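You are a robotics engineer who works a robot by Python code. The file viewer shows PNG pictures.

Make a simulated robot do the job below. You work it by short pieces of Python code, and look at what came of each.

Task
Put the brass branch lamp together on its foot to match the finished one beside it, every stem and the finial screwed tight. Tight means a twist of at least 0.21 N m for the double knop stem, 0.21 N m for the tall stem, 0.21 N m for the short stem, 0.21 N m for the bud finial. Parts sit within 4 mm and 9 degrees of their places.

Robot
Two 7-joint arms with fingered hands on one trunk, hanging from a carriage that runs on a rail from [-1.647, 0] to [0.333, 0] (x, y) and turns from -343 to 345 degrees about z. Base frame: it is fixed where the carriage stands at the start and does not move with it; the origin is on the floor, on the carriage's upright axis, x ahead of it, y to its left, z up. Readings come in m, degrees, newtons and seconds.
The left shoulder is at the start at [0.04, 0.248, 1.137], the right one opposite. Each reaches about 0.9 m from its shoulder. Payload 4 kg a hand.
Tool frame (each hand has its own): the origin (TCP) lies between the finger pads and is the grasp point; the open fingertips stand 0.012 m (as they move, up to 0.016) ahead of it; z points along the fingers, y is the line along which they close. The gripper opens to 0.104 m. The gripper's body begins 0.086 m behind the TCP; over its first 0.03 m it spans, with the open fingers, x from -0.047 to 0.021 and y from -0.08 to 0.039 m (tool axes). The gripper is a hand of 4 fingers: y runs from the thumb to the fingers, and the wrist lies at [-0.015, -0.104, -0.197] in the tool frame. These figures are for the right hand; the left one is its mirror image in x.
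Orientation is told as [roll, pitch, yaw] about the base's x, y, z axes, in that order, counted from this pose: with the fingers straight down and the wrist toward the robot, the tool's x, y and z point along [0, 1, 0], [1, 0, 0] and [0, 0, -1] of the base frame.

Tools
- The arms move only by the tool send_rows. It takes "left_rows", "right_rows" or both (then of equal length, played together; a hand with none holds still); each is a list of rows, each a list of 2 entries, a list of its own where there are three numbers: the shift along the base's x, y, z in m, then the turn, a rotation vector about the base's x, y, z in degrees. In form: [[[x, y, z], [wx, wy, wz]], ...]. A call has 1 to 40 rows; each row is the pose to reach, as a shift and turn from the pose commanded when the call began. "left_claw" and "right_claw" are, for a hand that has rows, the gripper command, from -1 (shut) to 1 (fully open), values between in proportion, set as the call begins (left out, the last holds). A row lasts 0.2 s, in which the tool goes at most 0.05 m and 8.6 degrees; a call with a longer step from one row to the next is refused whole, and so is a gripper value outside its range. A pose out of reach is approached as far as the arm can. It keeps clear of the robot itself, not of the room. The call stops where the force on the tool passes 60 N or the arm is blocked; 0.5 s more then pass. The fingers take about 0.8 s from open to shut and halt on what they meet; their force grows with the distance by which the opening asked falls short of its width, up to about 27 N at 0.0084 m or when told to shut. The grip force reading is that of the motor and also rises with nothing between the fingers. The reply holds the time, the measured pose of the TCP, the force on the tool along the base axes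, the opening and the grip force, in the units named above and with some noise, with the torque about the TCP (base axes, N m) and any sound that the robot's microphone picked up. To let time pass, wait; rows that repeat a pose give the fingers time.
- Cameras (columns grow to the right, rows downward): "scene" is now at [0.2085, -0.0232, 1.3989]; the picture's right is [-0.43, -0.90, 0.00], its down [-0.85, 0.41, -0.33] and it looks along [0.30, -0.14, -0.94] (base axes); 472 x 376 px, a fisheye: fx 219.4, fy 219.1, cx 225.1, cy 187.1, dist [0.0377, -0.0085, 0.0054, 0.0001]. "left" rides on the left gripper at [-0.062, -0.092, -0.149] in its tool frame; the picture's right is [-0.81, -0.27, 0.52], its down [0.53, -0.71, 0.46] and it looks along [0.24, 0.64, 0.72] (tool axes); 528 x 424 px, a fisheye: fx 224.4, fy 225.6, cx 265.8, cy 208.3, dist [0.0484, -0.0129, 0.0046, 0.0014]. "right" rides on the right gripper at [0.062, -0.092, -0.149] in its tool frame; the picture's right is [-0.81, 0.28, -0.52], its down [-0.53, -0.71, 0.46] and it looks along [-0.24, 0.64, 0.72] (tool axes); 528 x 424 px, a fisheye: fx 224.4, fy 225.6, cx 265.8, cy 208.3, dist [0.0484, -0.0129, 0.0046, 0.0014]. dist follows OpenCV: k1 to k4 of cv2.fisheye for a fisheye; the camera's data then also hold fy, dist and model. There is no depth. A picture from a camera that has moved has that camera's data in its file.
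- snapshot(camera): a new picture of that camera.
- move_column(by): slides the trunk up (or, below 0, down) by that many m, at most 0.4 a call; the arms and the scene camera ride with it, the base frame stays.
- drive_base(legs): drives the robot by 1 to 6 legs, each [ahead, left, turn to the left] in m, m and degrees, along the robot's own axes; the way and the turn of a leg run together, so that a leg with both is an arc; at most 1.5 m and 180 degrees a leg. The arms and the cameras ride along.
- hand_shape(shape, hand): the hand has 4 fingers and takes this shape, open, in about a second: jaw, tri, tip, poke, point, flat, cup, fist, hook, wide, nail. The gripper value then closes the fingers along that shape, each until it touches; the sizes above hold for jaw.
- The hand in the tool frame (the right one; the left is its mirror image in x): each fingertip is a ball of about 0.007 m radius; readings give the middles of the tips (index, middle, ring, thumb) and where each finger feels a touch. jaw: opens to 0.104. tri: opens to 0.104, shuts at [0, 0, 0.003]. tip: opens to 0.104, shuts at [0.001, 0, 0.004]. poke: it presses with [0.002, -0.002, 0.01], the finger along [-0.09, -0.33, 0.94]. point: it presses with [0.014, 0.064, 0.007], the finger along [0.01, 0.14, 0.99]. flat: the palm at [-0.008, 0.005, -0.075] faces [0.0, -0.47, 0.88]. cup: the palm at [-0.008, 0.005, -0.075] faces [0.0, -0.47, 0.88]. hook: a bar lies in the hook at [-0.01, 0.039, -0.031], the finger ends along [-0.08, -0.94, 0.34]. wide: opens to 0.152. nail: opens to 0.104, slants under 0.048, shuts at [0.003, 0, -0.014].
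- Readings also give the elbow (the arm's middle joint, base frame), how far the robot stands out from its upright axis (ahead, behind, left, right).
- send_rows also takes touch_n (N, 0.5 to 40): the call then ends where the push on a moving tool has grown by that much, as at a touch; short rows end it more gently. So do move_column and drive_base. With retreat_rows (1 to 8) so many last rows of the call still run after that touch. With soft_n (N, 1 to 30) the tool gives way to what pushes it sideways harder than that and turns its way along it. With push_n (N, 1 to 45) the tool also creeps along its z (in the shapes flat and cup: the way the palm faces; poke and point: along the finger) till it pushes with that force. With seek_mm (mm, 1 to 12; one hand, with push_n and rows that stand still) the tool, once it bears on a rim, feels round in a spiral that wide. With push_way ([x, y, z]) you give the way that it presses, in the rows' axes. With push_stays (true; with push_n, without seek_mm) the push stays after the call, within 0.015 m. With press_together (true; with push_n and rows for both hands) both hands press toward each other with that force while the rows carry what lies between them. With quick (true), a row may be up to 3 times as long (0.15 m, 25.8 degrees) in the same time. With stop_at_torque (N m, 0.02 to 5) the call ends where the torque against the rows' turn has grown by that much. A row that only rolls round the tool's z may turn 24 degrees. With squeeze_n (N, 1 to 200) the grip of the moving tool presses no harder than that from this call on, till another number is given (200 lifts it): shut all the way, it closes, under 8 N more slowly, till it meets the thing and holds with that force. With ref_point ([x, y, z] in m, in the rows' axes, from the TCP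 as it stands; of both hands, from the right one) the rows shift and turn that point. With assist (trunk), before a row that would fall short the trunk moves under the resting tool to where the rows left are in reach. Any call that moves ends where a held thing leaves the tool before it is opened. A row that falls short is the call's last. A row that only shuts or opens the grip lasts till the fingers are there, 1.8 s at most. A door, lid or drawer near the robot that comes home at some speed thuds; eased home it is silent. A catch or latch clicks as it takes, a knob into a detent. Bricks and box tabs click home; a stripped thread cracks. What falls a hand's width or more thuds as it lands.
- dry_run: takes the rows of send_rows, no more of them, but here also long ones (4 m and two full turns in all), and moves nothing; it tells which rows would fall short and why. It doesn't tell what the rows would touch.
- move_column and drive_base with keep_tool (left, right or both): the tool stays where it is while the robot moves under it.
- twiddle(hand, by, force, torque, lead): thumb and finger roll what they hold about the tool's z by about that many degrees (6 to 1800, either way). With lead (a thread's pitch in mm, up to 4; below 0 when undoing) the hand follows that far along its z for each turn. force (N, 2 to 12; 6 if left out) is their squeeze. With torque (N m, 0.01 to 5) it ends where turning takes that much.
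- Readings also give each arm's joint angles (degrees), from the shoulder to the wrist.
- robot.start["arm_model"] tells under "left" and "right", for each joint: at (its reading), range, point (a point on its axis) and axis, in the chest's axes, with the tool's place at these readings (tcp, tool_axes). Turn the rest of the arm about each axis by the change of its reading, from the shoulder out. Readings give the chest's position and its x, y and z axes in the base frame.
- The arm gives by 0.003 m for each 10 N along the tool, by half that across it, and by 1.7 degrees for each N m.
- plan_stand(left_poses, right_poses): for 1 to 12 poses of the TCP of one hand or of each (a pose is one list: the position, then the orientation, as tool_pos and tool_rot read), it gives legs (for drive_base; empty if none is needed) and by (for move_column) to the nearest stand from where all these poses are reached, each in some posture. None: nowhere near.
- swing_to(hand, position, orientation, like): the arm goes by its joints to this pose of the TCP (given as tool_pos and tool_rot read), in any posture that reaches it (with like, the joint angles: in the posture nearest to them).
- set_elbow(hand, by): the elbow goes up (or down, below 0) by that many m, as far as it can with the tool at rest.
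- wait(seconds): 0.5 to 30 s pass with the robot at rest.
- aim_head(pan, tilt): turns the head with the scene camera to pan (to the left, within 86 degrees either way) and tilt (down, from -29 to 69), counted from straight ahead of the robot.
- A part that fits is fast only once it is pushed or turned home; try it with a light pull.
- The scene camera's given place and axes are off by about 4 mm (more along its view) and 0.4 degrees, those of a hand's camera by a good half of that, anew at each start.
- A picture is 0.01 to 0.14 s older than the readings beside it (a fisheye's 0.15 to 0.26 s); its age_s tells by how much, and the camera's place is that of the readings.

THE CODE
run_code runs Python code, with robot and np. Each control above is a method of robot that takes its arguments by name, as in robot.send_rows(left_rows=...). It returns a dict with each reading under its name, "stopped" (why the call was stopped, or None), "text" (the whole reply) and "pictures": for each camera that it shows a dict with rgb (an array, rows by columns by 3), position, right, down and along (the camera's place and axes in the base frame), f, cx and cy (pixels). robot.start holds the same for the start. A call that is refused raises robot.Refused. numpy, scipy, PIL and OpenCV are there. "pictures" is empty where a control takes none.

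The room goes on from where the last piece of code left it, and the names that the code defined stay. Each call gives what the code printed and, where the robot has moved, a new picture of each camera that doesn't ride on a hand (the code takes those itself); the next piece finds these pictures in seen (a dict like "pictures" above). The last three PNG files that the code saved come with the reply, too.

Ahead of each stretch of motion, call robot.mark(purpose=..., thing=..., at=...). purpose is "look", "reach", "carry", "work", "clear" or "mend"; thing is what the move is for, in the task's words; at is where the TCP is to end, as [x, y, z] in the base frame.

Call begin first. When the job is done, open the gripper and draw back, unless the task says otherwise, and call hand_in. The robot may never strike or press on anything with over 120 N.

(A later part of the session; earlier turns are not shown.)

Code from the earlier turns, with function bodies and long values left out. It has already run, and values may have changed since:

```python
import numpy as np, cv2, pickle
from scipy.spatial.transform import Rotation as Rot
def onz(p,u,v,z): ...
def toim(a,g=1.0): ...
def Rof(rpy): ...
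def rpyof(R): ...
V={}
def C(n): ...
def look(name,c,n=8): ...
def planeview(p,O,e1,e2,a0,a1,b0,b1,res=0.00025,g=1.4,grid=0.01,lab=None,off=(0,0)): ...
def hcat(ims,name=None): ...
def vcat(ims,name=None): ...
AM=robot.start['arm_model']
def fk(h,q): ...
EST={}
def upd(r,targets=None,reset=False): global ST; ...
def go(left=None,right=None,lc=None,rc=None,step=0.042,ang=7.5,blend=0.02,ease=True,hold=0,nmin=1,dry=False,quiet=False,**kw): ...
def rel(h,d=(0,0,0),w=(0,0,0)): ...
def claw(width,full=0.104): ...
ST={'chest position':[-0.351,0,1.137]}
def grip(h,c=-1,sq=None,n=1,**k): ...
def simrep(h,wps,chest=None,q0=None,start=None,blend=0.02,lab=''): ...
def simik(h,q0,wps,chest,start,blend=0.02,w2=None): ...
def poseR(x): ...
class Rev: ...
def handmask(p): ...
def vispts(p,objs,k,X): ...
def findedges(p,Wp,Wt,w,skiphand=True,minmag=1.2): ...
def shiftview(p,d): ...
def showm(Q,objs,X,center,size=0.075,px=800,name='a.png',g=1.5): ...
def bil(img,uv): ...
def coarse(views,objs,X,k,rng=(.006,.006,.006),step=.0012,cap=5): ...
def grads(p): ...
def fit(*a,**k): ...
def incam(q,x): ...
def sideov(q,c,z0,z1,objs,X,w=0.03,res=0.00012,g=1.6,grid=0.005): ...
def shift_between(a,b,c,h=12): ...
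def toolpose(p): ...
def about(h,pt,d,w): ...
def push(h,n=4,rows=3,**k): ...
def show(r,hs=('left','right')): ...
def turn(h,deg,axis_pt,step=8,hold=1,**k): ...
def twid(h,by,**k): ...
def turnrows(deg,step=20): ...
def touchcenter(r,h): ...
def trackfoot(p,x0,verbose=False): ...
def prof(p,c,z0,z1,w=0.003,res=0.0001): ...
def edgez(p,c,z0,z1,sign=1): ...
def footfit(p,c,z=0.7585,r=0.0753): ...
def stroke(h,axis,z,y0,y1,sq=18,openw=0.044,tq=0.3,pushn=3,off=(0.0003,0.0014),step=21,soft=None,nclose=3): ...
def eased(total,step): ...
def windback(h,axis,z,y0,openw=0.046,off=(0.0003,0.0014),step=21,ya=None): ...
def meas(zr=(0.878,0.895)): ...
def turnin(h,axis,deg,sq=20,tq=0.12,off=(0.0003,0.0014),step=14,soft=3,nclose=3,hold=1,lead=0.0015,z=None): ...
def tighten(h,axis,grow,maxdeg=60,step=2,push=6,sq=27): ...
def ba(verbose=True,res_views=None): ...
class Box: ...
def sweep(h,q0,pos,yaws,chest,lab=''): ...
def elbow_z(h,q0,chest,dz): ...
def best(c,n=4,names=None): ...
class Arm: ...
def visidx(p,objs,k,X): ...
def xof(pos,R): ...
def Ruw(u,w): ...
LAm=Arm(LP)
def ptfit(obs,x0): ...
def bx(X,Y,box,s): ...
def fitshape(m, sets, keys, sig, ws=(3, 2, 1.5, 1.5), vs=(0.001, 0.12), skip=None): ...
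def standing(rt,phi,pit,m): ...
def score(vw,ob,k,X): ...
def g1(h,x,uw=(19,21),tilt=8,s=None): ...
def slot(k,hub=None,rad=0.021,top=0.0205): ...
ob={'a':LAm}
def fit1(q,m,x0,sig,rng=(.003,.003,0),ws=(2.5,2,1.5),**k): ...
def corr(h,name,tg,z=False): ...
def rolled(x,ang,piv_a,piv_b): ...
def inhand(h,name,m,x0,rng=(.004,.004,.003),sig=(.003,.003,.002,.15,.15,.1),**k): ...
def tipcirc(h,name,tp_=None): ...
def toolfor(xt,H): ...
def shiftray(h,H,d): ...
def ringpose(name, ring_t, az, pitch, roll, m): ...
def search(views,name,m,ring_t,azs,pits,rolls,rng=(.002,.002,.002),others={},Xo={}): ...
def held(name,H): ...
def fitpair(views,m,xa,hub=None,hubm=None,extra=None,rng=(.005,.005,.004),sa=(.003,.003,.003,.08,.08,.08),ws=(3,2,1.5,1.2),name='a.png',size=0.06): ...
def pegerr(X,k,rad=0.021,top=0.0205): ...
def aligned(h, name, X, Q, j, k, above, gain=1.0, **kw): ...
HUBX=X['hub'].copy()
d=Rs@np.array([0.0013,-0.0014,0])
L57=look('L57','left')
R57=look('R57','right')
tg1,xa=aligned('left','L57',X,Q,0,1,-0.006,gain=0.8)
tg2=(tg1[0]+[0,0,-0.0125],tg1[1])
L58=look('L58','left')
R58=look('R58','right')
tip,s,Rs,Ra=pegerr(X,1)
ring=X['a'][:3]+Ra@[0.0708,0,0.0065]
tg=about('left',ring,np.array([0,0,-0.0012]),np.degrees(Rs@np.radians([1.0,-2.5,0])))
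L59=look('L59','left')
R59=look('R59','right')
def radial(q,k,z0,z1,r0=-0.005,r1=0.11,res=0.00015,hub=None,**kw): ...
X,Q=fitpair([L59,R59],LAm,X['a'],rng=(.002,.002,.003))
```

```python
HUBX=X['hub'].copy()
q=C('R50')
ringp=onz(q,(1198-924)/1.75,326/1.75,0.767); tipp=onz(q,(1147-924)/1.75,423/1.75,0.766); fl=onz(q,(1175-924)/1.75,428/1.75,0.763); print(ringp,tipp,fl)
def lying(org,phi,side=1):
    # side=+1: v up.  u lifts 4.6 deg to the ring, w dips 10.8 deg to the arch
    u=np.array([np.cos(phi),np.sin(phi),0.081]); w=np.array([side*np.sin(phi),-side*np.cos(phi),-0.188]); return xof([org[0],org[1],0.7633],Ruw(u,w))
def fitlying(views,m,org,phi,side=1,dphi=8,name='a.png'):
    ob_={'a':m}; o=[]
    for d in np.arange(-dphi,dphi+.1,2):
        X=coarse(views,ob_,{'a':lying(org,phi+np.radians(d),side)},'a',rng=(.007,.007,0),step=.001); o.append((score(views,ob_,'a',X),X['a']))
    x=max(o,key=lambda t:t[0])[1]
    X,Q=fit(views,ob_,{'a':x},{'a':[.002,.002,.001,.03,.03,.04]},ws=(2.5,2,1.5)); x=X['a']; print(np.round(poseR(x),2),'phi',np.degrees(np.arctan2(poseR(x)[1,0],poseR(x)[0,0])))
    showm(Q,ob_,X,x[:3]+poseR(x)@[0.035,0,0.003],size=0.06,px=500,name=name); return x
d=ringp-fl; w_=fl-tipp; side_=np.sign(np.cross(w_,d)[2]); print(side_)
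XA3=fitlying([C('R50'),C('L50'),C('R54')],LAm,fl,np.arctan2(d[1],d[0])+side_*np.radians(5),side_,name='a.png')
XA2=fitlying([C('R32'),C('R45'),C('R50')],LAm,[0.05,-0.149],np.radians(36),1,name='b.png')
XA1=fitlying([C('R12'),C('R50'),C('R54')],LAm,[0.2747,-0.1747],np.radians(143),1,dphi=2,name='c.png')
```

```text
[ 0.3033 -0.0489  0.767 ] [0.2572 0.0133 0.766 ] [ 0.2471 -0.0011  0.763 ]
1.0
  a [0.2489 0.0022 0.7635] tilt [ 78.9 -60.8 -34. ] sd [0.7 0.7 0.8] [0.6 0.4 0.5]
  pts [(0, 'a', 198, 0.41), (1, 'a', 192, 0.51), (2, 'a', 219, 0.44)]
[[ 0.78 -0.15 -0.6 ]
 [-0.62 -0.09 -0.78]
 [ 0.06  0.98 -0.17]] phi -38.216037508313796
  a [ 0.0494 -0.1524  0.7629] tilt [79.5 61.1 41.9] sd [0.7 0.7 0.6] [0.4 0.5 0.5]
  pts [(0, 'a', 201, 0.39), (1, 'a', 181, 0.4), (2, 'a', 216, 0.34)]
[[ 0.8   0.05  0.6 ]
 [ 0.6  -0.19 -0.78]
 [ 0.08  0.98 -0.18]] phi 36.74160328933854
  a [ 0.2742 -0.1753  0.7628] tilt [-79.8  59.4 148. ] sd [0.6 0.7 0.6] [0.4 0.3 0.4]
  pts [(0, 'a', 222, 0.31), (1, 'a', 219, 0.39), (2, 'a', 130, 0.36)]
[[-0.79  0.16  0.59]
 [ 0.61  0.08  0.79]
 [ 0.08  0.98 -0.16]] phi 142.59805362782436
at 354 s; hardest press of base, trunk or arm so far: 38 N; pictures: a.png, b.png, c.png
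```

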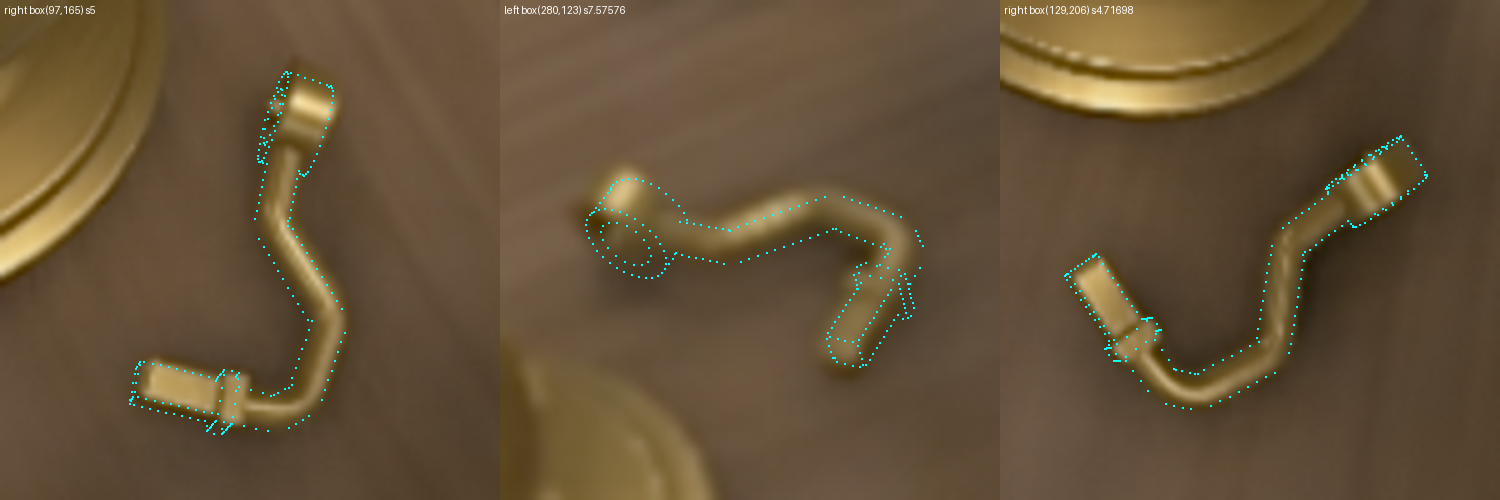

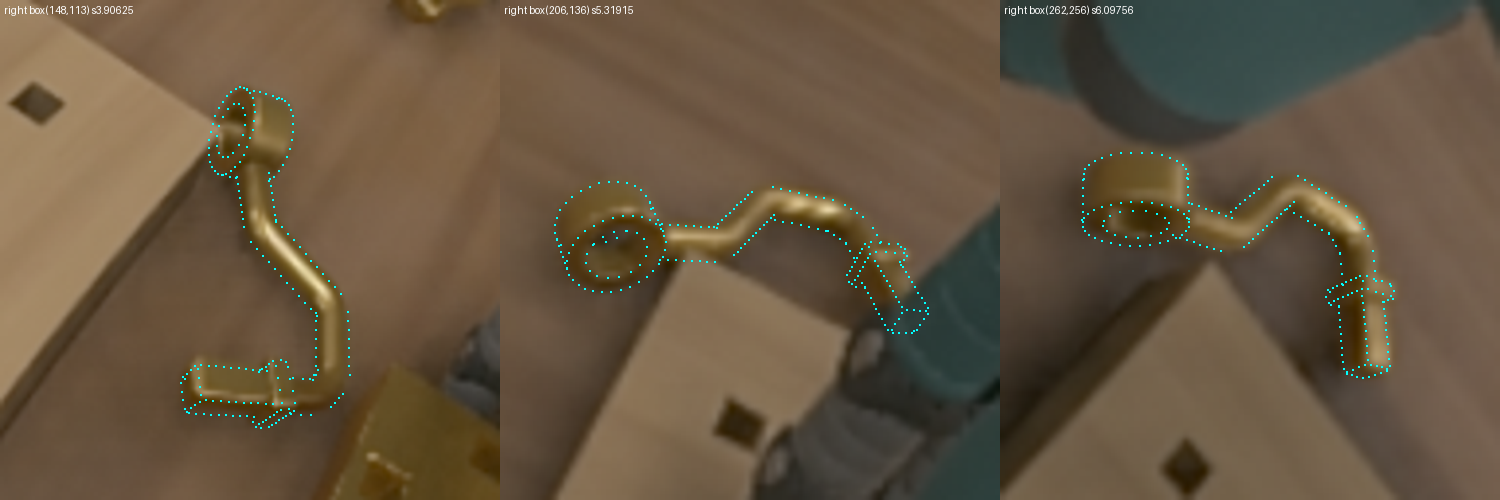

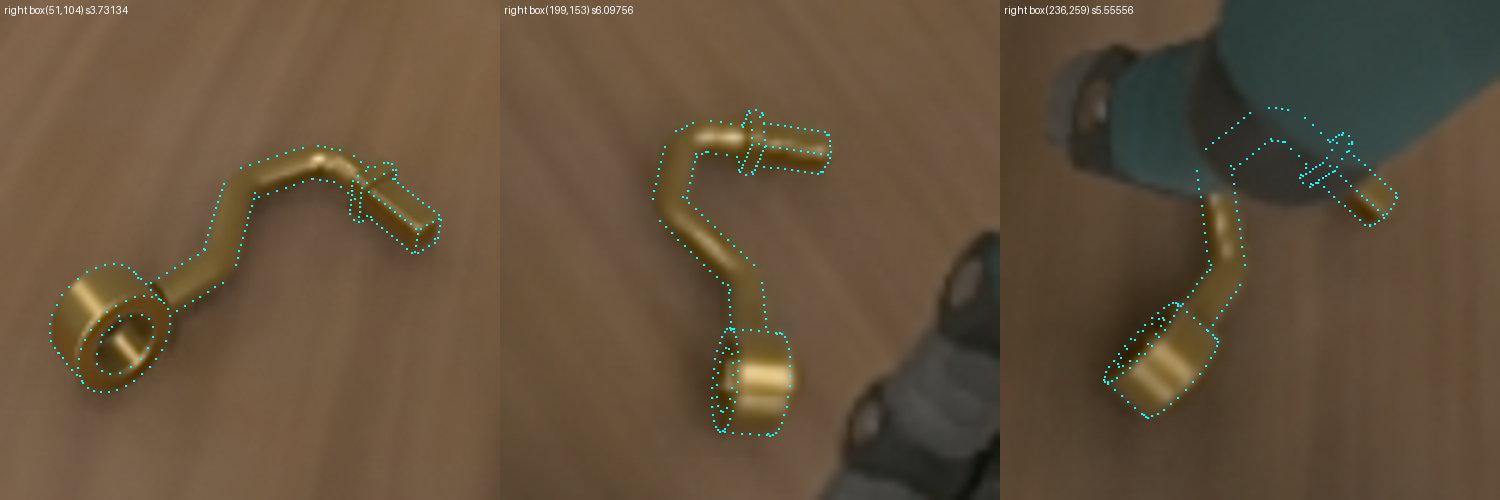

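```python
Arm.boxes=lambda s:[(np.array([-s.par['a'],-s.par['a'],-s.par['L']])/1e3,np.array([s.par['a'],s.par['a'],-1.2])/1e3),(np.array([-s.par['hu'],-s.par['hv'],-1.2])/1e3,np.array([s.par['hu'],s.par['hv'],s.par['t']])/1e3)]
LAm.set({**LAm.par,'L':17.6,'t':3.8,'ro':10.9})
def pegpick(x,sgn,wc=-5.5):
    R=poseR(x); y=sgn*R[:,0]; z=np.array([0,0,-1.]); z-=y*(z@y); z/=np.linalg.norm(z); Rt=np.stack([np.cross(y,z),y,z],1)
    return x[:3]+R@[0,0,wc/1e3]-0.0035*z,Rt
def ringgrip(x,m,beta,sv,wc=5.5):
    R=poseR(x); b=np.radians(beta); y=np.cos(b)*R[:,0]+sv*np.sin(b)*R[:,1]; z=-R[:,2]; Rt=np.stack([np.cross(y,z),y,z],1)
    return x[:3]+R@[m.par['uc']/1e3,0,wc/1e3]-0.0035*z,Rt
def Hof(tool,x): return tool[1].T@(x[:3]-tool[0]),tool[1].T@poseR(x)
def armat(ring,phi,rho,m,pitch=0):
    R=Rot.from_euler('ZYX',[phi,pitch,rho],degrees=True).as_matrix(); return xof(np.array(ring)-R@[m.par['uc']/1e3,0,0.0065],R)
def simq(h,q0,wps,chest):
    p,R,_,_=fk(h,np.array(q0)); o=simik(h,q0,wps,chest,(p+chest,R)); Qs=np.array([q for q,e in o]); rg=np.array(AM[h]['range'])
    return Qs[-1],np.minimum(Qs-rg[:,0],rg[:,1]-Qs).min(),np.abs(Qs[:,5]).min(),np.array([e for q,e in o])
ch=np.array(ST['chest position']); gp=pegpick(XA3,1); Hg=Hof(gp,XA3); print(gp[0],rpyof(gp[1]))
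pl=EST['left']
qg,mg,j6,el=simq('left',ST['left_joint angles'],[(pl[0]+[0,0,0.045],pl[1]),([0.265,0.08,0.96],[0,0,0]),(gp[0]+[0,0,0.08],gp[1]),gp],ch); print(np.round(qg),mg,j6)
out=[]
for ring in([0.22,0.0,0.87],[0.2,0.05,0.87],[0.24,-0.04,0.87]):
  for phi in(-15,-35,-55,-75):
    for rho in(10,25,40):
        x=armat(ring,phi,rho,LAm); g=toolfor(x,Hg); rc_=ringgrip(x,LAm,68,1)
        q1,m1,a1,_=simq('left',qg,[(gp[0]+[0,0,0.06],gp[1]),g],ch); q2,m2,a2,e2=simq('right',ST['right_joint angles'],[rc_],ch)
        out.append((ring,phi,rho,round(m1),round(a1),np.round(q1),round(m2),round(a2),np.round(q2),np.round(e2[-1],2)))
for o_ in out: print(*o_)
```

```text
[0.2521 0.0067 0.7679] [  0.      -3.5693 -38.216 ]
[ 22.  18. -66.  70.  12. -27.  26.] 13.456595750131626 27.34046155716014
[0.22, 0.0, 0.87] -15 10 13 1 [  44.   20. -133.   53.   66.   68.   90.] 43 23 [ 42.  35. -90.  94.  25. -23.  33.] [ 0.02 -0.41  1.21]
[0.22, 0.0, 0.87] -15 25 21 1 [  49.   31. -126.   72.   64.   48.   74.] 43 3 [ 34.  38. -85.  90.  -4.  -3.  58.] [-0.01 -0.42  1.19]
[0.22, 0.0, 0.87] -15 40 35 0 [  45.   40. -112.   86.   66.   24.   55.] 43 0 [ 11.  30. -54.  81. -35.  21.  71.] [-0.09 -0.39  1.13]
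[0.22, 0.0, 0.87] -35 10 20 20 [ 25.  10. -48.  22. 140. -82. -51.] 43 39 [ 27.  32. -77.  98.  -0. -39.  55.] [-0.03 -0.4   1.16]
[0.22, 0.0, 0.87] -35 25 30 20 [ 17.  24. -51.  54. 134. -61. -45.] 43 22 [ 18.  34. -71.  96. -29. -22.  78.] [-0.07 -0.41  1.15]
[0.22, 0.0, 0.87] -35 40 40 21 [ 17.  33. -55.  72. 124. -44. -39.] 25 11 [   9.   32.  -63.   88. -103.  -16.  147.] [-0.11 -0.4   1.13]
[0.22, 0.0, 0.87] -55 10 -1653 27 [1061. 1470. -323.  -97.  911. -376. 1825.] 43 55 [ 20.  26. -72.  98. -15. -55.  73.] [-0.05 -0.37  1.13]
[0.22, 0.0, 0.87] -55 25 2 27 [ 31.  16. -56.  35. 126. -83. -47.] 43 45 [ 14.  29. -72.  97. -41. -45.  93.] [-0.08 -0.38  1.13]
[0.22, 0.0, 0.87] -55 40 41 27 [ 31.  22. -59.  49. 121. -69. -47.] 43 43 [ 11.  29. -73.  90. -73. -43. 123.] [-0.1  -0.38  1.12]
[0.22, 0.0, 0.87] -75 10 -8253 11 [ 8178. -3731. -8063. -2315. -5944.  1198.   400.] 42 71 [ 17.  19. -70.  95. -23. -71.  86.] [-0.06 -0.32  1.12]
[0.22, 0.0, 0.87] -75 25 -27061 0 [ 11564.   4689.   7849.  15501.   9308.     98. -27233.] 43 66 [ 13.  20. -73.  93. -44. -66. 102.] [-0.09 -0.33  1.11]
[0.22, 0.0, 0.87] -75 40 -41 27 [ 43.   9. -63.  24. 114. -90. -59.] 43 65 [ 12.  20. -77.  85. -66. -66. 121.] [-0.1  -0.33  1.11]
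[0.2, 0.05, 0.87] -15 10 15 2 [  43.   27. -132.   56.   61.   71.   90.] 43 28 [ 39.  29. -88.  93.  18. -28.  37.] [ 0.02 -0.38  1.18]
[0.2, 0.05, 0.87] -15 25 19 0 [  49.   37. -128.   74.   61.   51.   75.] 43 8 [ 32.  32. -85.  90.  -7.  -8.  59.] [-0.01 -0.39  1.17]
[0.2, 0.05, 0.87] -15 40 31 1 [  47.   46. -116.   88.   62.   29.   58.] 43 0 [  9.  25. -55.  82. -41.  16.  74.] [-0.1  -0.36  1.12]
[0.2, 0.05, 0.87] -35 10 21 19 [ 20.  18. -49.  31. 143. -83. -50.] 43 43 [ 26.  26. -78.  96.  -4. -43.  58.] [-0.03 -0.36  1.14]
[0.2, 0.05, 0.87] -35 25 27 19 [ 15.  31. -51.  57. 137. -63. -48.] 43 28 [ 18.  29. -74.  95. -32. -28.  79.] [-0.07 -0.38  1.13]
[0.2, 0.05, 0.87] -35 40 35 19 [ 14.  39. -54.  75. 129. -46. -43.] 40 19 [ 10.  27. -67.  87. -91. -20. 132.] [-0.1  -0.37  1.12]
[0.2, 0.05, 0.87] -55 10 -2920 24 [-2936.  1044.  -892.  1661. -2545.  1032.  -442.] 43 59 [ 20.  20. -75.  95. -18. -59.  74.] [-0.05 -0.33  1.12]
[0.2, 0.05, 0.87] -55 25 16 27 [ 35.  13. -58.  18. 128. -91. -57.] 43 50 [ 15.  23. -76.  94. -42. -50.  93.] [-0.08 -0.34  1.12]
[0.2, 0.05, 0.87] -55 40 40 27 [ 28.  30. -60.  54. 124. -70. -49.] 43 48 [ 12.  23. -78.  87. -71. -48. 120.] [-0.09 -0.34  1.11]
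[0.2, 0.05, 0.87] -75 10 -25382 27 [ 16136.   3407.   4994. -25109.  -8413. -10312. -15378.] 35 72 [ 17.  12. -73.  91. -26. -75.  87.] [-0.06 -0.28  1.11]
[0.2, 0.05, 0.87] -75 25 -671 21 [-124. -199.  327.  461.   78. -509. -689.] 36 70 [ 14.  13. -77.  88. -46. -70. 102.] [-0.08 -0.29  1.1 ]
[0.2, 0.05, 0.87] -75 40 2 27 [ 34.  31. -64.  62. 117. -84. -46.] 36 67 [ 12.  13. -81.  81. -66. -71. 120.] [-0.09 -0.29  1.1 ]
[0.24, -0.04, 0.87] -15 10 19 3 [  8.  12. -39.  48. 145. -56. -53.] 43 17 [ 47.  39. -94.  93.  32. -17.  29.] [ 0.03 -0.43  1.23]
[0.24, -0.04, 0.87] -15 25 22 2 [  49.   25. -125.   68.   66.   45.   75.] 43 0 [ 38.  41. -87.  88.   0.   3.  57.] [-0.   -0.44  1.21]
[0.24, -0.04, 0.87] -15 40 36 0 [  45.   34. -111.   82.   70.   22.   53.] 43 0 [ 13.  33. -54.  78. -30.  25.  70.] [-0.08 -0.41  1.14]
[0.24, -0.04, 0.87] -35 10 -112 21 [ 38.  -6. -45. -13. 136. -91. -62.] 43 34 [ 29.  37. -76.  98.   4. -34.  53.] [-0.03 -0.42  1.18]
[0.24, -0.04, 0.87] -35 25 33 21 [ 20.  18. -50.  48. 131. -60. -44.] 43 17 [ 18.  38. -68.  95. -26. -17.  76.] [-0.07 -0.43  1.16]
[0.24, -0.04, 0.87] -35 40 41 22 [ 20.  27. -56.  67. 120. -44. -36.] 36 2 [-11.  13. -22.  87. -74.  19.  90.] [-0.2  -0.31  1.1 ]
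[0.24, -0.04, 0.87] -55 10 -5600 27 [ 1460.  2397. -1069.  5599. -2384. -1431.  3413.] 43 51 [ 21.  31. -70.  99. -12. -51.  71.] [-0.05 -0.39  1.15]
[0.24, -0.04, 0.87] -55 25 -62 27 [ 33.   9. -54.  28. 123. -83. -47.] 43 40 [ 14.  33. -68.  97. -39. -40.  93.] [-0.09 -0.4   1.14]
[0.24, -0.04, 0.87] -55 40 38 27 [ 34.  15. -58.  40. 118. -70. -47.] 43 38 [ 10.  33. -69.  90. -75. -38. 127.] [-0.1  -0.4   1.13]
[0.24, -0.04, 0.87] -75 10 -7289 27 [ 4479. -3914. -1329.  6309.  -466.  7151.  5124.] 43 68 [ 17.  24. -67.  97. -21. -68.  85.] [-0.06 -0.35  1.12]
[0.24, -0.04, 0.87] -75 25 -4725 27 [-1429.  2204.  1188.  4869.   158. -1694.  1411.] 43 62 [ 13.  25. -70.  95. -43. -62. 101.] [-0.09 -0.36  1.12]
[0.24, -0.04, 0.87] -75 40 -530 27 [ 178. -248.  -68. -528.  105. -180. -305.] 43 61 [ 11.  25. -74.  87. -65. -62. 122.] [-0.1  -0.36  1.12]
at 354 s; hardest press of base, trunk or arm so far: 38 N; pictures: none, as the robot has not moved
```

```python
XH=armat([0.20,0.085,0.875],-52,37,LAm); g=toolfor(XH,Hg); rc_=ringgrip(XH,LAm,68,1); print(g[0],rpyof(g[1]),rc_[0],rpyof(rc_[1]))
def longrows(h,wps):
    p0,R0=EST[h]; return [[[float(v) for v in p-p0],[float(v) for v in Rot.from_matrix((Rof(R) if np.ndim(R)==1 else R)@R0.T).as_rotvec(degrees=True)]] for p,R in wps]
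pr=EST['right']; back=(rc_[0]-rc_[1][:,2]*0.06,rc_[1])
print(robot.dry_run(left_rows=longrows('left',[(pl[0]+[0,0,0.045],pl[1]),(np.array([0.265,0.14,0.96]),[0,0,0]),g,g,g]),right_rows=longrows('right',[pr,pr,pr,back,rc_]))['text'])
q1=simrep('left',[(gp[0]+[0,0,0.06],gp[1]),g],q0=qg); q2=simrep('right',[back,rc_])
Hr=Hof(rc_,XH); t3=toolfor(slot(3),Hr); print(t3[0],rpyof(t3[1]))
simrep('right',[(rc_[0]+[0.03,-0.08,0.07],Rof([0,0,-10])),(t3[0]+[-0.02,-0.03,0.04],t3[1]),t3],q0=q2)
```

```text
[0.1646 0.1471 0.867 ] [-62.6725   0.     -52.    ] [0.1988 0.0841 0.877 ] [ 15.7636 -33.9171  11.1654]
every row is in reach
left fingertips at the last pose, as now bent (base frame): [[0.165, 0.135, 0.872], [0.174, 0.137, 0.856], [0.217, 0.194, 0.874], [0.153, 0.157, 0.865]]
right fingertips at the last pose, as now bent (base frame): [[0.217, 0.097, 0.891], [0.223, 0.081, 0.887], [0.175, 0.039, 0.913], [0.18, 0.081, 0.862]]
 left clr wall/table/lamp [0.457 0.068 0.252] end elbow [-0.023  0.403  1.167] q [ 27.  33. -58.  53. 128. -73. -50.] margin j5 36
 right clr wall/table/lamp [0.01  0.083 0.173] end elbow [-0.084 -0.326  1.11 ] q [ 14.  19. -78.  87. -64. -45. 112.] margin j4 42
[ 0.4004 -0.0479  0.9142] [ 0.      0.     -4.2494]
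 right clr wall/table/lamp [0.041 0.083 0.083] end elbow [ 0.033 -0.286  1.161] q [ 35.  11. -55.  71.   4. -63.  57.] margin j6 29
at 354 s; hardest press of base, trunk or arm so far: 38 N; pictures: scene
```

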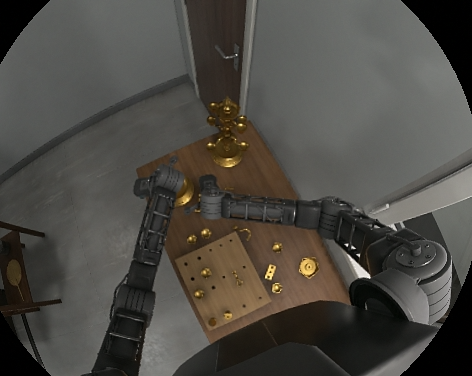

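```python
robot.mark(purpose='clear',thing='long arm',at=[0.343,0.125,0.97])
grip('left',claw(0.034))
R60=look('R60','right')
r=robot.move_column(by=0.05); upd(r,reset=True); show(r)
R61=look('R61','right'); L61=look('L61','left')
vcat([radial(R59,1,0.885,0.945),radial(R60,1,0.885,0.945),radial(R61,1,0.885,0.945)],'b.png')
ch=np.array(ST['chest position'])
for p_,y_ in(([0.25,-0.15,0.92],-35),([0.26,-0.14,0.90],-45),([0.24,-0.14,0.90],-50)):
    q=simrep('right',[(p_,[0,0,y_])],lab=str(p_)); simrep('right',[(rc_[0]-rc_[1][:,2]*0.045,rc_[1]),rc_],q0=q)
```

```text
t 355.4 stopped: None chest [-0.2067, 0.0002, 1.4156]
  left [0.3431, 0.1244, 0.9191] [1.2, -4.5, 59.0] F [-0.4, -0.4, -0.8] T [0.03, -0.03, 0.03] w 0.0338 g 0.0 tri q [24.2, 1.8, -40.1, 73.5, -24.7, -96.6, 93.7] elb [-0.0125, 0.2383, 1.1246]
  > left_mean force: [0.03, 0.55, 0.33]
  > left joints allow a turn about the tool's z of: [210.0, -70.0]
  tips [[-0.0084, 0.0235, 0.0036], [0.0088, 0.0242, 0.0036], [0.025, -0.0074, -0.0561], [0.0006, -0.0245, 0.003]]
t 356.7 stopped: None chest [-0.2077, -0.0001, 1.4641]
  left [0.343, 0.1236, 0.9684] [1.2, -4.5, 59.0] F [-0.4, 0.1, -0.2] T [-0.02, -0.03, 0.03] w 0.0339 g 0.1 tri q [24.4, 2.0, -40.4, 73.4, -24.4, -96.7, 93.9] elb [-0.0114, 0.2348, 1.1791]
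  right [0.271, -0.0722, 0.9018] [-0.1, -0.1, -15.2] F [-0.5, 0.0, -0.1] T [0.03, 0.0, 0.0] w 0.0331 g 0.1 tri q [22.3, 20.0, -63.1, 87.6, -7.7, -71.9, 79.7] elb [-0.0364, -0.3352, 1.177]
[0.25, -0.15, 0.92] right clr wall/table/lamp [0.004 0.21  0.162] end elbow [-0.067 -0.369  1.178] q [ 16.  26. -56.  97.  -9. -84.  91.] margin j6 31
 right clr wall/table/lamp [0.002 0.083 0.162] end elbow [-0.073 -0.304  1.157] q [ 17.  15. -83.  75. -71. -46. 124.] margin j6 31
[0.26, -0.14, 0.9] right clr wall/table/lamp [0.039 0.207 0.155] end elbow [-0.058 -0.331  1.168] q [ 17.  19. -55.  88. -12. -87.  98.] margin j6 28
 right clr wall/table/lamp [0.023 0.083 0.155] end elbow [-0.065 -0.305  1.16 ] q [ 18.  15. -85.  75. -69. -47. 125.] margin j6 28
[0.24, -0.14, 0.9] right clr wall/table/lamp [0.039 0.207 0.171] end elbow [-0.07  -0.328  1.164] q [ 15.  19. -54.  89. -13. -91. 102.] margin j6 24
 right clr wall/table/lamp [0.024 0.083 0.171] end elbow [-0.061 -0.305  1.161] q [ 19.  15. -86.  75. -68. -48. 125.] margin j6 24
at 357 s; hardest press of base, trunk or arm so far: 38 N; pictures: scene, b.png
```

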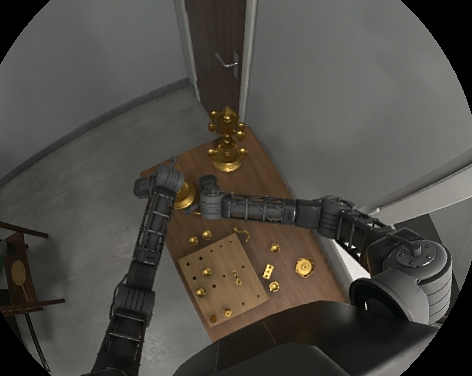

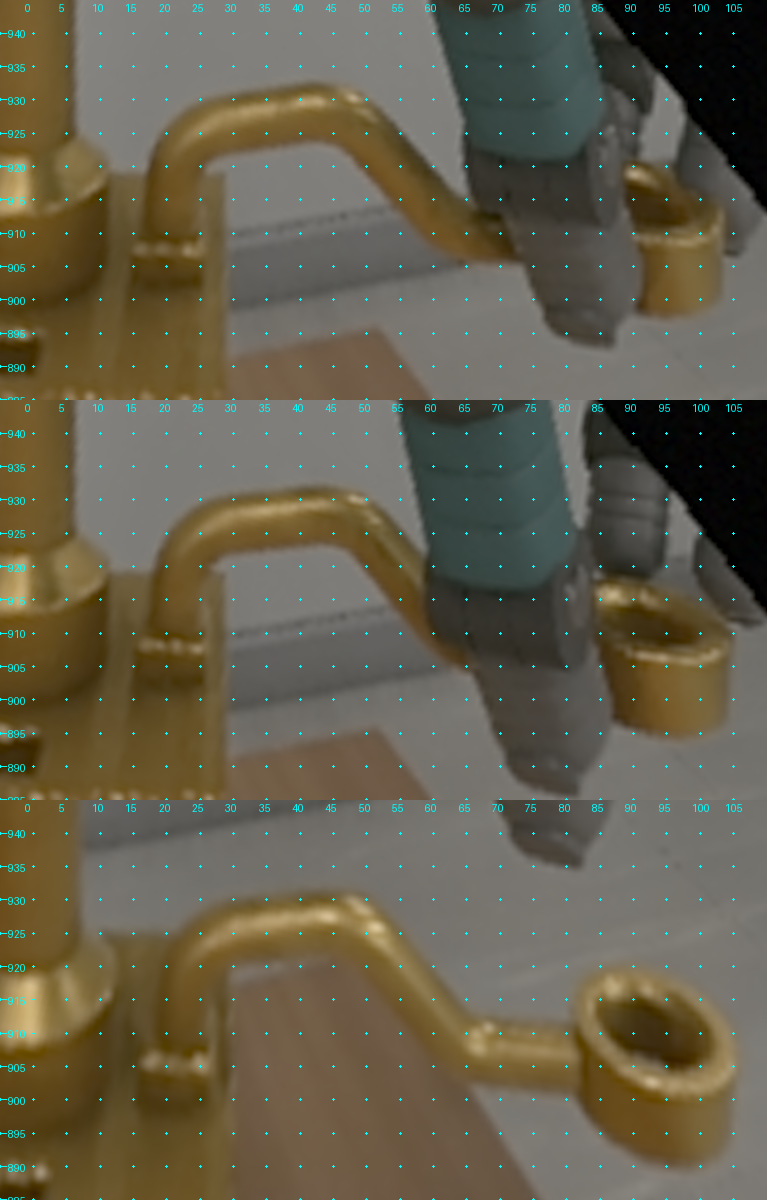

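```python
gp=pegpick(XA3,1)
WL=[([0.275,0.115,0.955],[0,0,15]),([0.25,0.05,0.86],[0,0,-28]),(gp[0]+[0,0,0.028],gp[1])]
WR=[([0.25,-0.14,0.90],[0,0,-48])]
simrep('left',WL)
robot.mark(purpose='reach',thing='long arm that fell, by its peg',at=[float(v) for v in gp[0]])
r=go(left=WL,right=WR,lc=claw(0.027),rc=claw(0.04),hold=2)
L62=look('L62','left'); R62=look('R62','right')
x=fit1(L62,LAm,XA3,[.002,.002,.0005,.01,.01,.02],skiphand=False)
hcat([showm([L62],ob,{'a':x},x[:3]+poseR(x)@[0.025,0,0.003],size=0.06,px=800,name=None),toim(R62['rgb'],1.4).resize((996,800))],'a.png')
```

```text
left clr wall/table/lamp [0.425 0.096 0.177] end elbow [-0.028  0.312  1.177] q [ 24.  16. -70.  64.  10. -23.  30.] margin j6 18
t 360.4 stopped: None chest [-0.2077, 0.0004, 1.4651]
  left [0.2536, 0.0066, 0.795] [0.2, -3.5, -37.9] F [0.8, -0.4, 0.6] T [0.01, 0.01, 0.01] w 0.0265 g 0.1 tri q [23.3, 16.6, -68.9, 64.2, 9.4, -23.4, 30.7] elb [-0.0282, 0.312, 1.1736]
  right [0.2511, -0.1388, 0.9007] [0.1, 0.2, -47.6] F [0.0, 0.4, 0.0] T [0.01, 0.0, 0.02] w 0.0384 g 0.0 tri q [15.5, 17.9, -53.4, 88.3, -13.4, -88.8, 98.9] elb [-0.0696, -0.3249, 1.1665]
  > left_mean force: [0.07, 0.47, -0.42]
  > right_mean force: [0.2, -0.45, 0.05]
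  > left joints allow a turn about the tool's z of: [20.0, -60.0]
  > right joints allow a turn about the tool's z of: [110.0, -100.0]
  a [0.2505 0.004  0.7633] tilt [ 79.6 -59.9 -33.8] sd [0.4 0.2 0.5] [0.5 0.4 0.5]
  pts [(0, 'a', 196, 0.56)]
at 360 s; hardest press of base, trunk or arm so far: 38 N; pictures: scene, a.png
```

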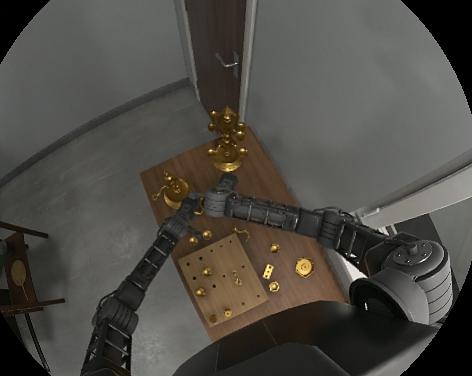

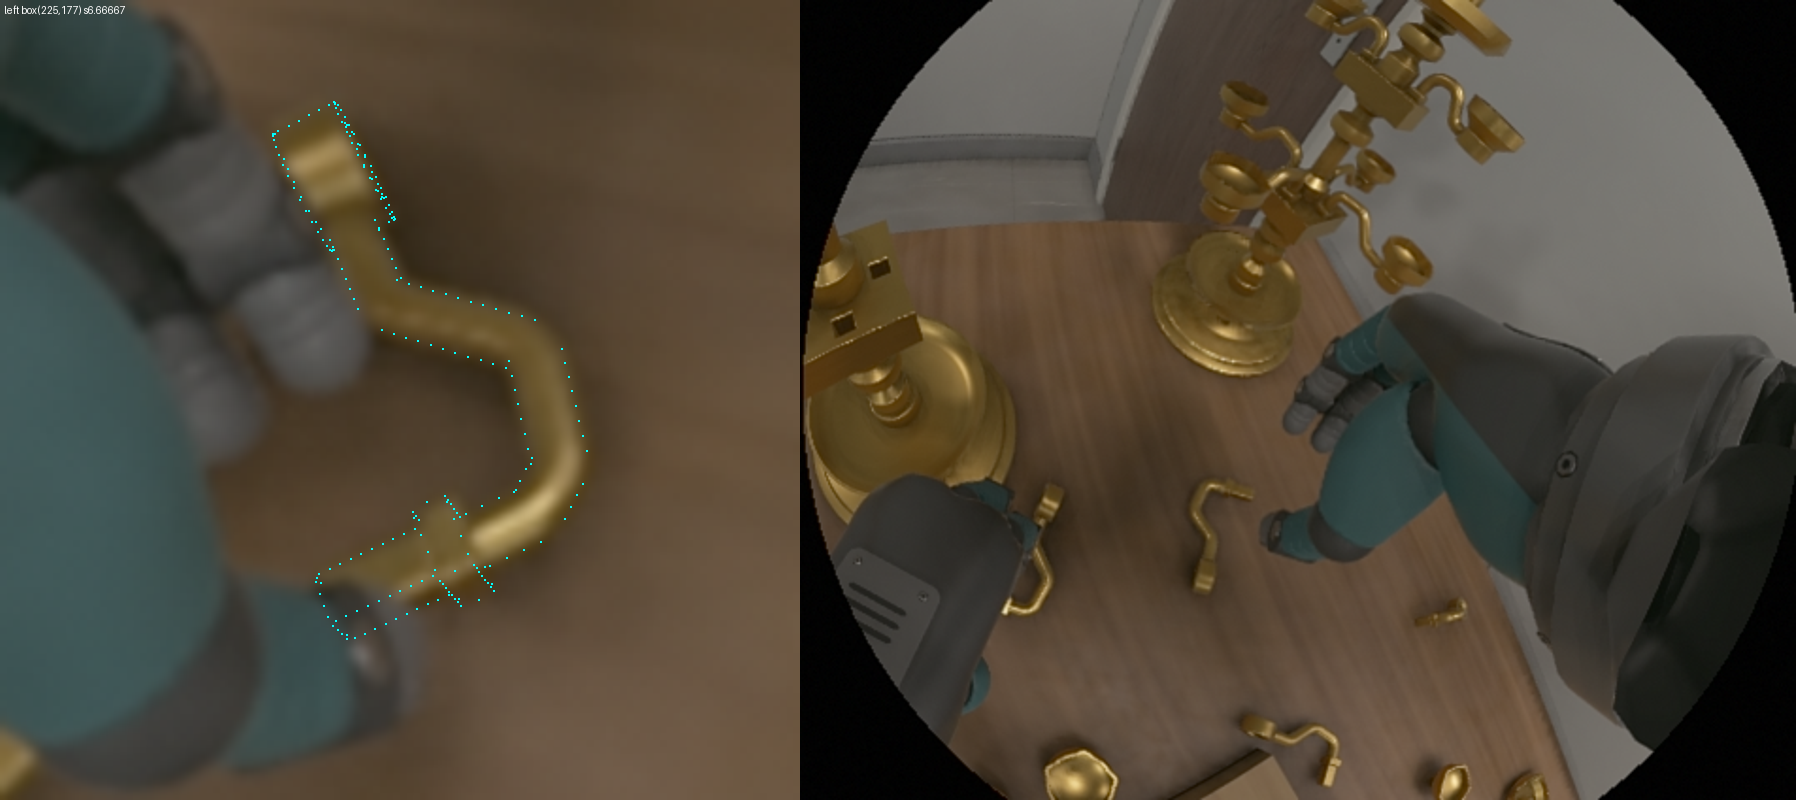

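```python
def nearer(name,x,dz):
    c=C(name)['position']; x=x.copy(); d=x[:3]-c; x[:3]-=d*dz/abs(d[2]); return x
XA3=nearer('L62',x,0.002); gp=corr('left','L62',pegpick(XA3,1)); print(gp[0])
r=go(left=[(np.array([gp[0][0],gp[0][1],0.776]),gp[1])],step=0.01,quiet=True)
r=go(left=[(np.array([gp[0][0],gp[0][1],0.769]),gp[1])],step=0.0015,ease=False,touch_n=1.5)
r=grip('left',-1,sq=9)
L63=look('L63','left')
showm([L63],ob,{'a':XA3},XA3[:3]+poseR(XA3)@[0.025,0,0.003],size=0.06,px=900,name='a.png')
```

```text
[0.2518 0.0062 0.7697]
t 363.0 stopped: stopped in row 4 (left hand): the force on the tool changed by as much as was asked; the commanded pose now lies on the row's line, as far along as the tool got chest [-0.2076, 0.0004, 1.4651]
  left [0.253, 0.0075, 0.773] [-0.1, -3.5, -37.3] F [0.0, 0.4, 0.6] T [0.05, 0.03, 0.03] w 0.0264 g 0.1 tri q [22.9, 13.4, -68.4, 57.5, 8.3, -19.9, 30.8] elb [-0.0268, 0.2934, 1.1708]
  > left_touch: [-, -, -, [-0.0042, -0.0254, 0.0123]]
  > left joints allow a turn about the tool's z of: [10.0, -50.0]
  > stopped in row 4 (left hand): the force on the tool changed by as much as was asked; the commanded pose now lies on the row's line, as far along as the tool got
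t 364.3 stopped: None chest [-0.2077, 0.0004, 1.465]
  left [0.2529, 0.0078, 0.7727] [-0.1, -3.5, -37.3] F [-0.4, 0.1, 0.2] T [0.0, -0.02, 0.01] w 0.0045 g 8.8 tri q [22.9, 13.4, -68.3, 57.5, 8.3, -19.8, 30.8] elb [-0.0268, 0.2934, 1.1708]
  > left_mean force: [-0.15, -0.01, 0.44]
  > left_touch: [[-0.0086, 0.005, 0.0045], [0.0081, 0.0038, 0.0037], -, [0.0008, -0.0049, 0.003]]
  > left joints allow a turn about the tool's z of: [10.0, -50.0]
  tips [[-0.0089, 0.0107, 0.0038], [0.0078, 0.0088, 0.0039], [0.0247, -0.0068, -0.0558], [-0.0007, -0.01, 0.0027]]
at 364 s; hardest press of base, trunk or arm so far: 38 N; pictures: scene, a.png
```

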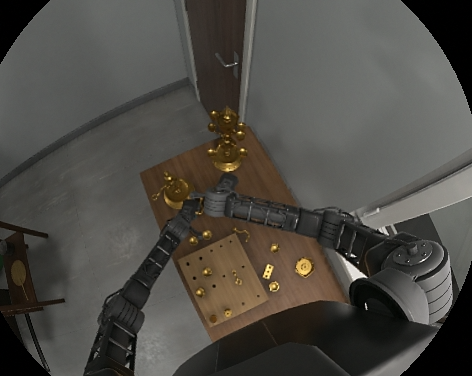

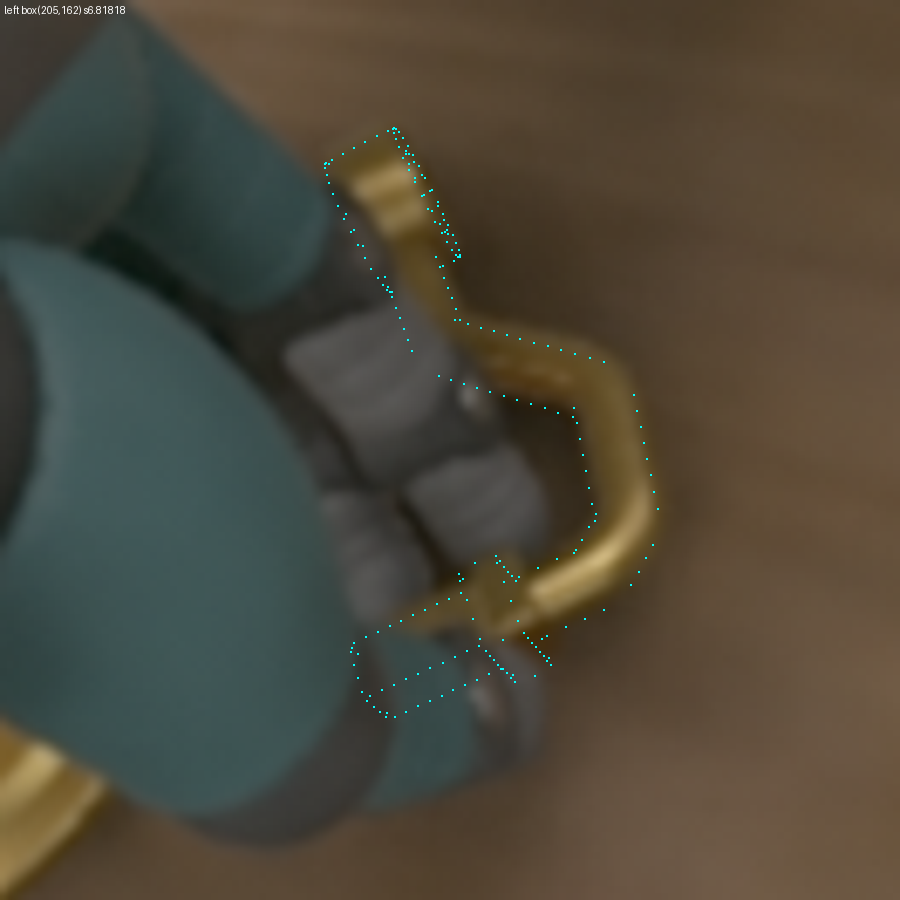

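```python
robot.mark(purpose='carry',thing='long arm, to the hand-over',at=[0.165,0.147,0.867])
r=go(left=[rel('left',[-0.002,0.004,0.035])],step=0.015,hold=2,squeeze_n=10); print(r['left_fingertips'])
L64=look('L64','left'); R64=look('R64','right')
Hg=Hof(toolpose(V['L63']),XA3); xa=held('L64',Hg)
X=coarse([L64,R64],ob,{'a':xa},'a',rng=(.003,.003,.004),step=.001)
X,Q=fit([L64,R64],ob,X,{'a':[.002,.002,.002,.1,.1,.1]},ws=(3,2,1.5,1.2),skiphand=True); print(np.round(poseR(X['a']),2))
showm(Q,ob,X,X['a'][:3]+poseR(X['a'])@[0.03,0,0.003],size=0.06,px=800,name='a.png')
```

```text
t 365.7 stopped: None chest [-0.2077, 0.0004, 1.4651]
  left [0.2489, 0.0113, 0.8093] [-0.1, -3.5, -37.3] F [0.9, -0.5, -1.2] T [-0.02, 0.05, 0.0] w 0.0024 g 10.0 tri q [22.3, 18.7, -67.7, 69.2, 9.4, -26.5, 30.7] elb [-0.0335, 0.3224, 1.1773]
  > left_mean force: [0.14, -0.01, -0.79]
  > left_touch: [[-0.0091, 0.006, 0.004], [0.0086, 0.0042, 0.0041], -, [0.0002, -0.0041, 0.0043]]
  > left joints allow a turn about the tool's z of: [20.0, -60.0]
[[-0.0089, 0.0107, 0.0038], [0.0086, 0.0087, 0.0047], [0.0253, -0.0044, -0.067], [0.0, -0.0089, 0.0025]]
  a [0.2466 0.0086 0.8011] tilt [ 77.5 -56.6 -31.9] sd [0.9 0.7 1.2] [0.7 0.5 0.8]
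  pts [(0, 'a', 91, 0.4), (1, 'a', 148, 0.21)]
[[ 0.8  -0.12 -0.59]
 [-0.59 -0.04 -0.8 ]
 [ 0.07  0.99 -0.1 ]]
at 366 s; hardest press of base, trunk or arm so far: 38 N; pictures: scene, a.png
```

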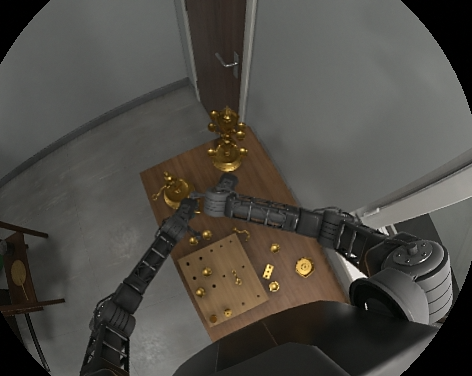

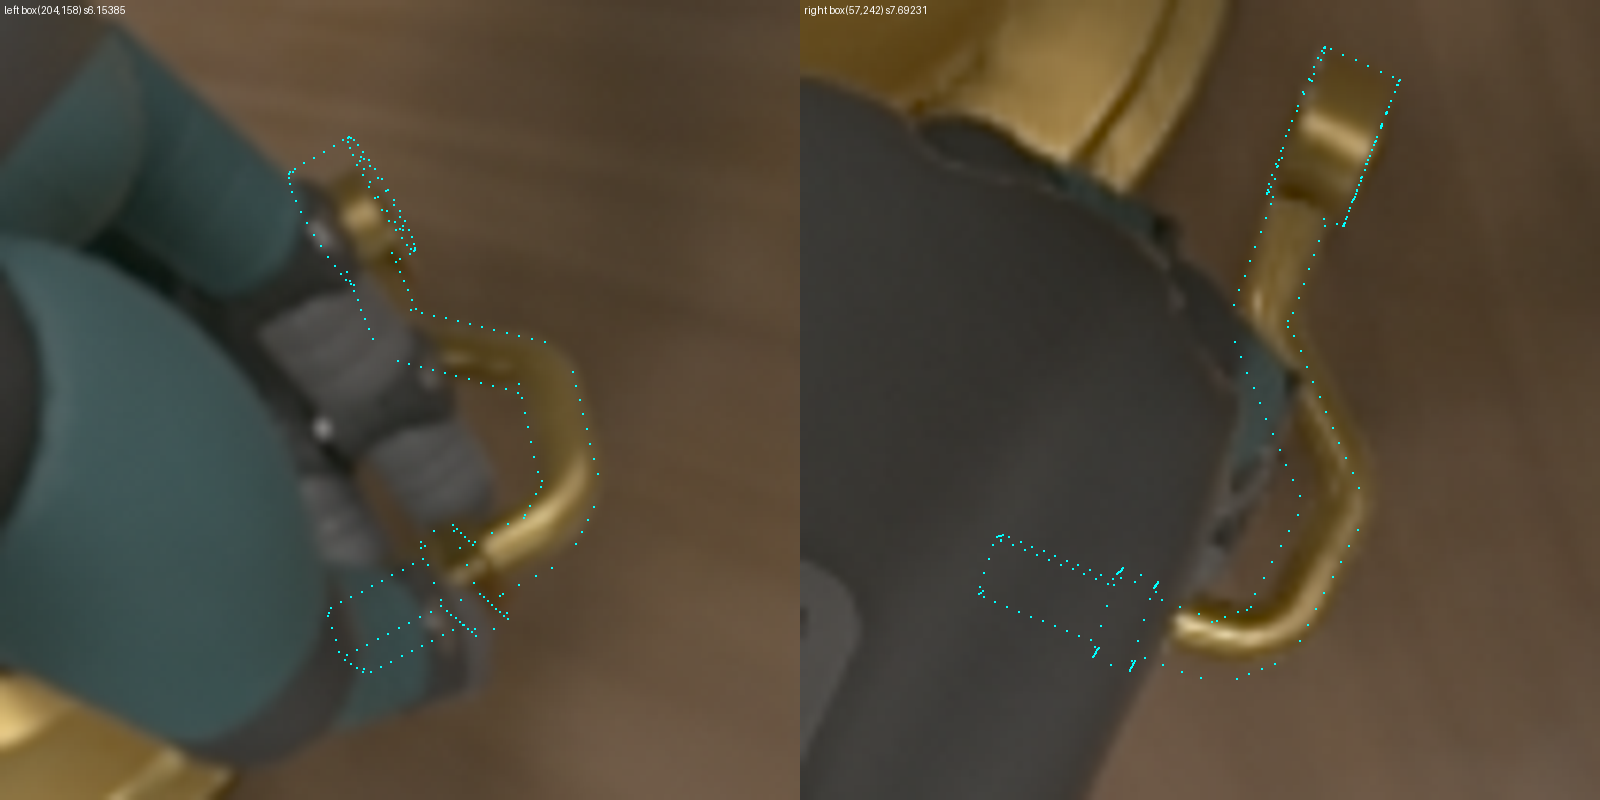

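```python
Hg=Hof(toolpose(V['L64']),X['a']); Hg=(Hg[0],Hg[1]@Rot.from_rotvec([0,0,np.radians(-3)]).as_matrix())
XH=armat([0.20,0.09,0.875],-55,36,LAm); g=toolfor(XH,Hg); rc_=ringgrip(XH,LAm,68,1); back=(rc_[0]-rc_[1][:,2]*0.04,rc_[1])
print(g[0],rpyof(g[1]))
pl=EST['left']; pr=EST['right']
def mid(a,b,t,d=(0,0,0)):
    Ra=a[1] if np.ndim(a[1])==2 else Rof(a[1]); Rb=b[1] if np.ndim(b[1])==2 else Rof(b[1])
    return (np.array(a[0])*(1-t)+np.array(b[0])*t+d,Rot.from_rotvec(t*Rot.from_matrix(Rb@Ra.T).as_rotvec()).as_matrix()@Ra)
WL=[(np.array([0.215,0.08,0.855]),Rof([-15,0,-48])),g]
WR=[(np.array([0.19,-0.07,0.915]),Rof([0,-5,-42])),(np.array([0.165,0.02,0.925]),mid(pr,back,0.6)[1]),back]
simrep('left',WL); simrep('right',WR)
go(left=WL,right=WR,dry=True);
```

```text
[0.1707 0.1555 0.8704] [-60.0212  -2.0247 -53.7179]
 left clr wall/table/lamp [0.461 0.111 0.264] end elbow [0.014 0.349 1.214] q [ 34.  23. -70.  29. 137. -77. -66.] margin j5 27
 right clr wall/table/lamp [0.042 0.119 0.164] end elbow [-0.06  -0.327  1.168] q [ 20.  19. -89.  85. -60. -55. 118.] margin j6 20
12 rows: every row is in reach
left fingertips at the last pose, as now bent (base frame): [[0.171, 0.142, 0.877], [0.176, 0.149, 0.862], [0.224, 0.201, 0.882], [0.163, 0.161, 0.869]]
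right fingertips at the last pose, as now bent (base frame): [[0.201, 0.089, 0.924], [0.206, 0.072, 0.92], [0.154, 0.033, 0.946], [0.158, 0.073, 0.893]]
at 366 s; hardest press of base, trunk or arm so far: 38 N; pictures: scene
```

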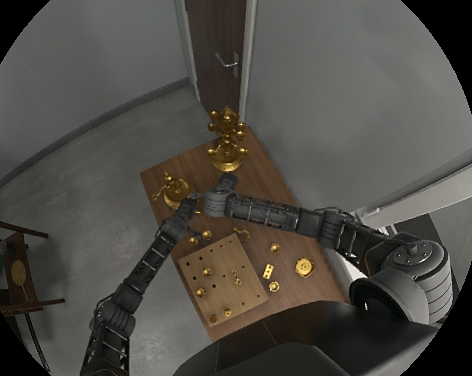

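```python
XH=armat([0.195,0.085,0.895],-53,36,LAm); g=toolfor(XH,Hg); rc_=ringgrip(XH,LAm,68,1); back=(rc_[0]-rc_[1][:,2]*0.04,rc_[1])
WL=[(np.array([0.215,0.08,0.865]),Rof([-15,0,-48])),g]
WR=[(np.array([0.19,-0.07,0.925]),Rof([0,-5,-44])),(np.array([0.16,0.02,0.94]),mid(pr,back,0.6)[1]),back]
simrep('left',WL); simrep('right',WR)
r=go(left=WL,right=WR,hold=2); print(r['left_fingertips'],r['stands out'])
L65=look('L65','left'); R65=look('R65','right'); xa=held('L65',Hg)
showm([L65,R65],ob,{'a':xa},xa[:3]+poseR(xa)@[0.035,0,0.003],size=0.07,px=800,name='a.png')
```

```text
left clr wall/table/lamp [0.461 0.111 0.264] end elbow [-0.009  0.394  1.22 ] q [ 31.  32. -69.  47. 138. -70. -60.] margin j5 26
 right clr wall/table/lamp [0.027 0.139 0.164] end elbow [-0.059 -0.346  1.174] q [ 20.  23. -89.  91. -59. -55. 115.] margin j6 18
t 368.9 stopped: None chest [-0.2077, 0.0004, 1.4653]
  left [0.1632, 0.1497, 0.8905] [-60.0, -1.8, -51.9] F [0.6, -0.2, -1.0] T [0.06, -0.02, 0.02] w 0.0033 g 9.9 tri q [29.9, 32.3, -67.6, 48.1, 136.5, -69.7, -58.7] elb [-0.0095, 0.3982, 1.2204]
  right [0.1758, 0.0699, 0.93] [15.3, -33.2, 10.6] F [-0.3, 0.6, -0.1] T [-0.01, 0.0, -0.01] w 0.0386 g 0.1 tri q [20.2, 22.7, -88.8, 91.4, -59.1, -54.0, 114.6] elb [-0.0608, -0.346, 1.173]
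  > left_mean force: [-0.27, 0.02, -0.85]
  > left_touch: [[-0.0089, 0.0055, 0.0033], [0.0087, 0.0024, 0.0028], -, [0.0003, -0.0048, 0.0045]]
  > right_mean force: [0.17, -0.12, 0.08]
  > left joints allow a turn about the tool's z of: [10.0, -170.0]
  > right joints allow a turn about the tool's z of: [110.0, -310.0]
[[-0.0086, 0.0104, 0.0041], [0.0104, 0.0077, 0.0043], [0.0248, -0.0044, -0.066], [0.0, -0.01, 0.0027]] [0.5, 0.094, 0.471, 0.41]
at 369 s; hardest press of base, trunk or arm so far: 38 N; pictures: scene, a.png
```

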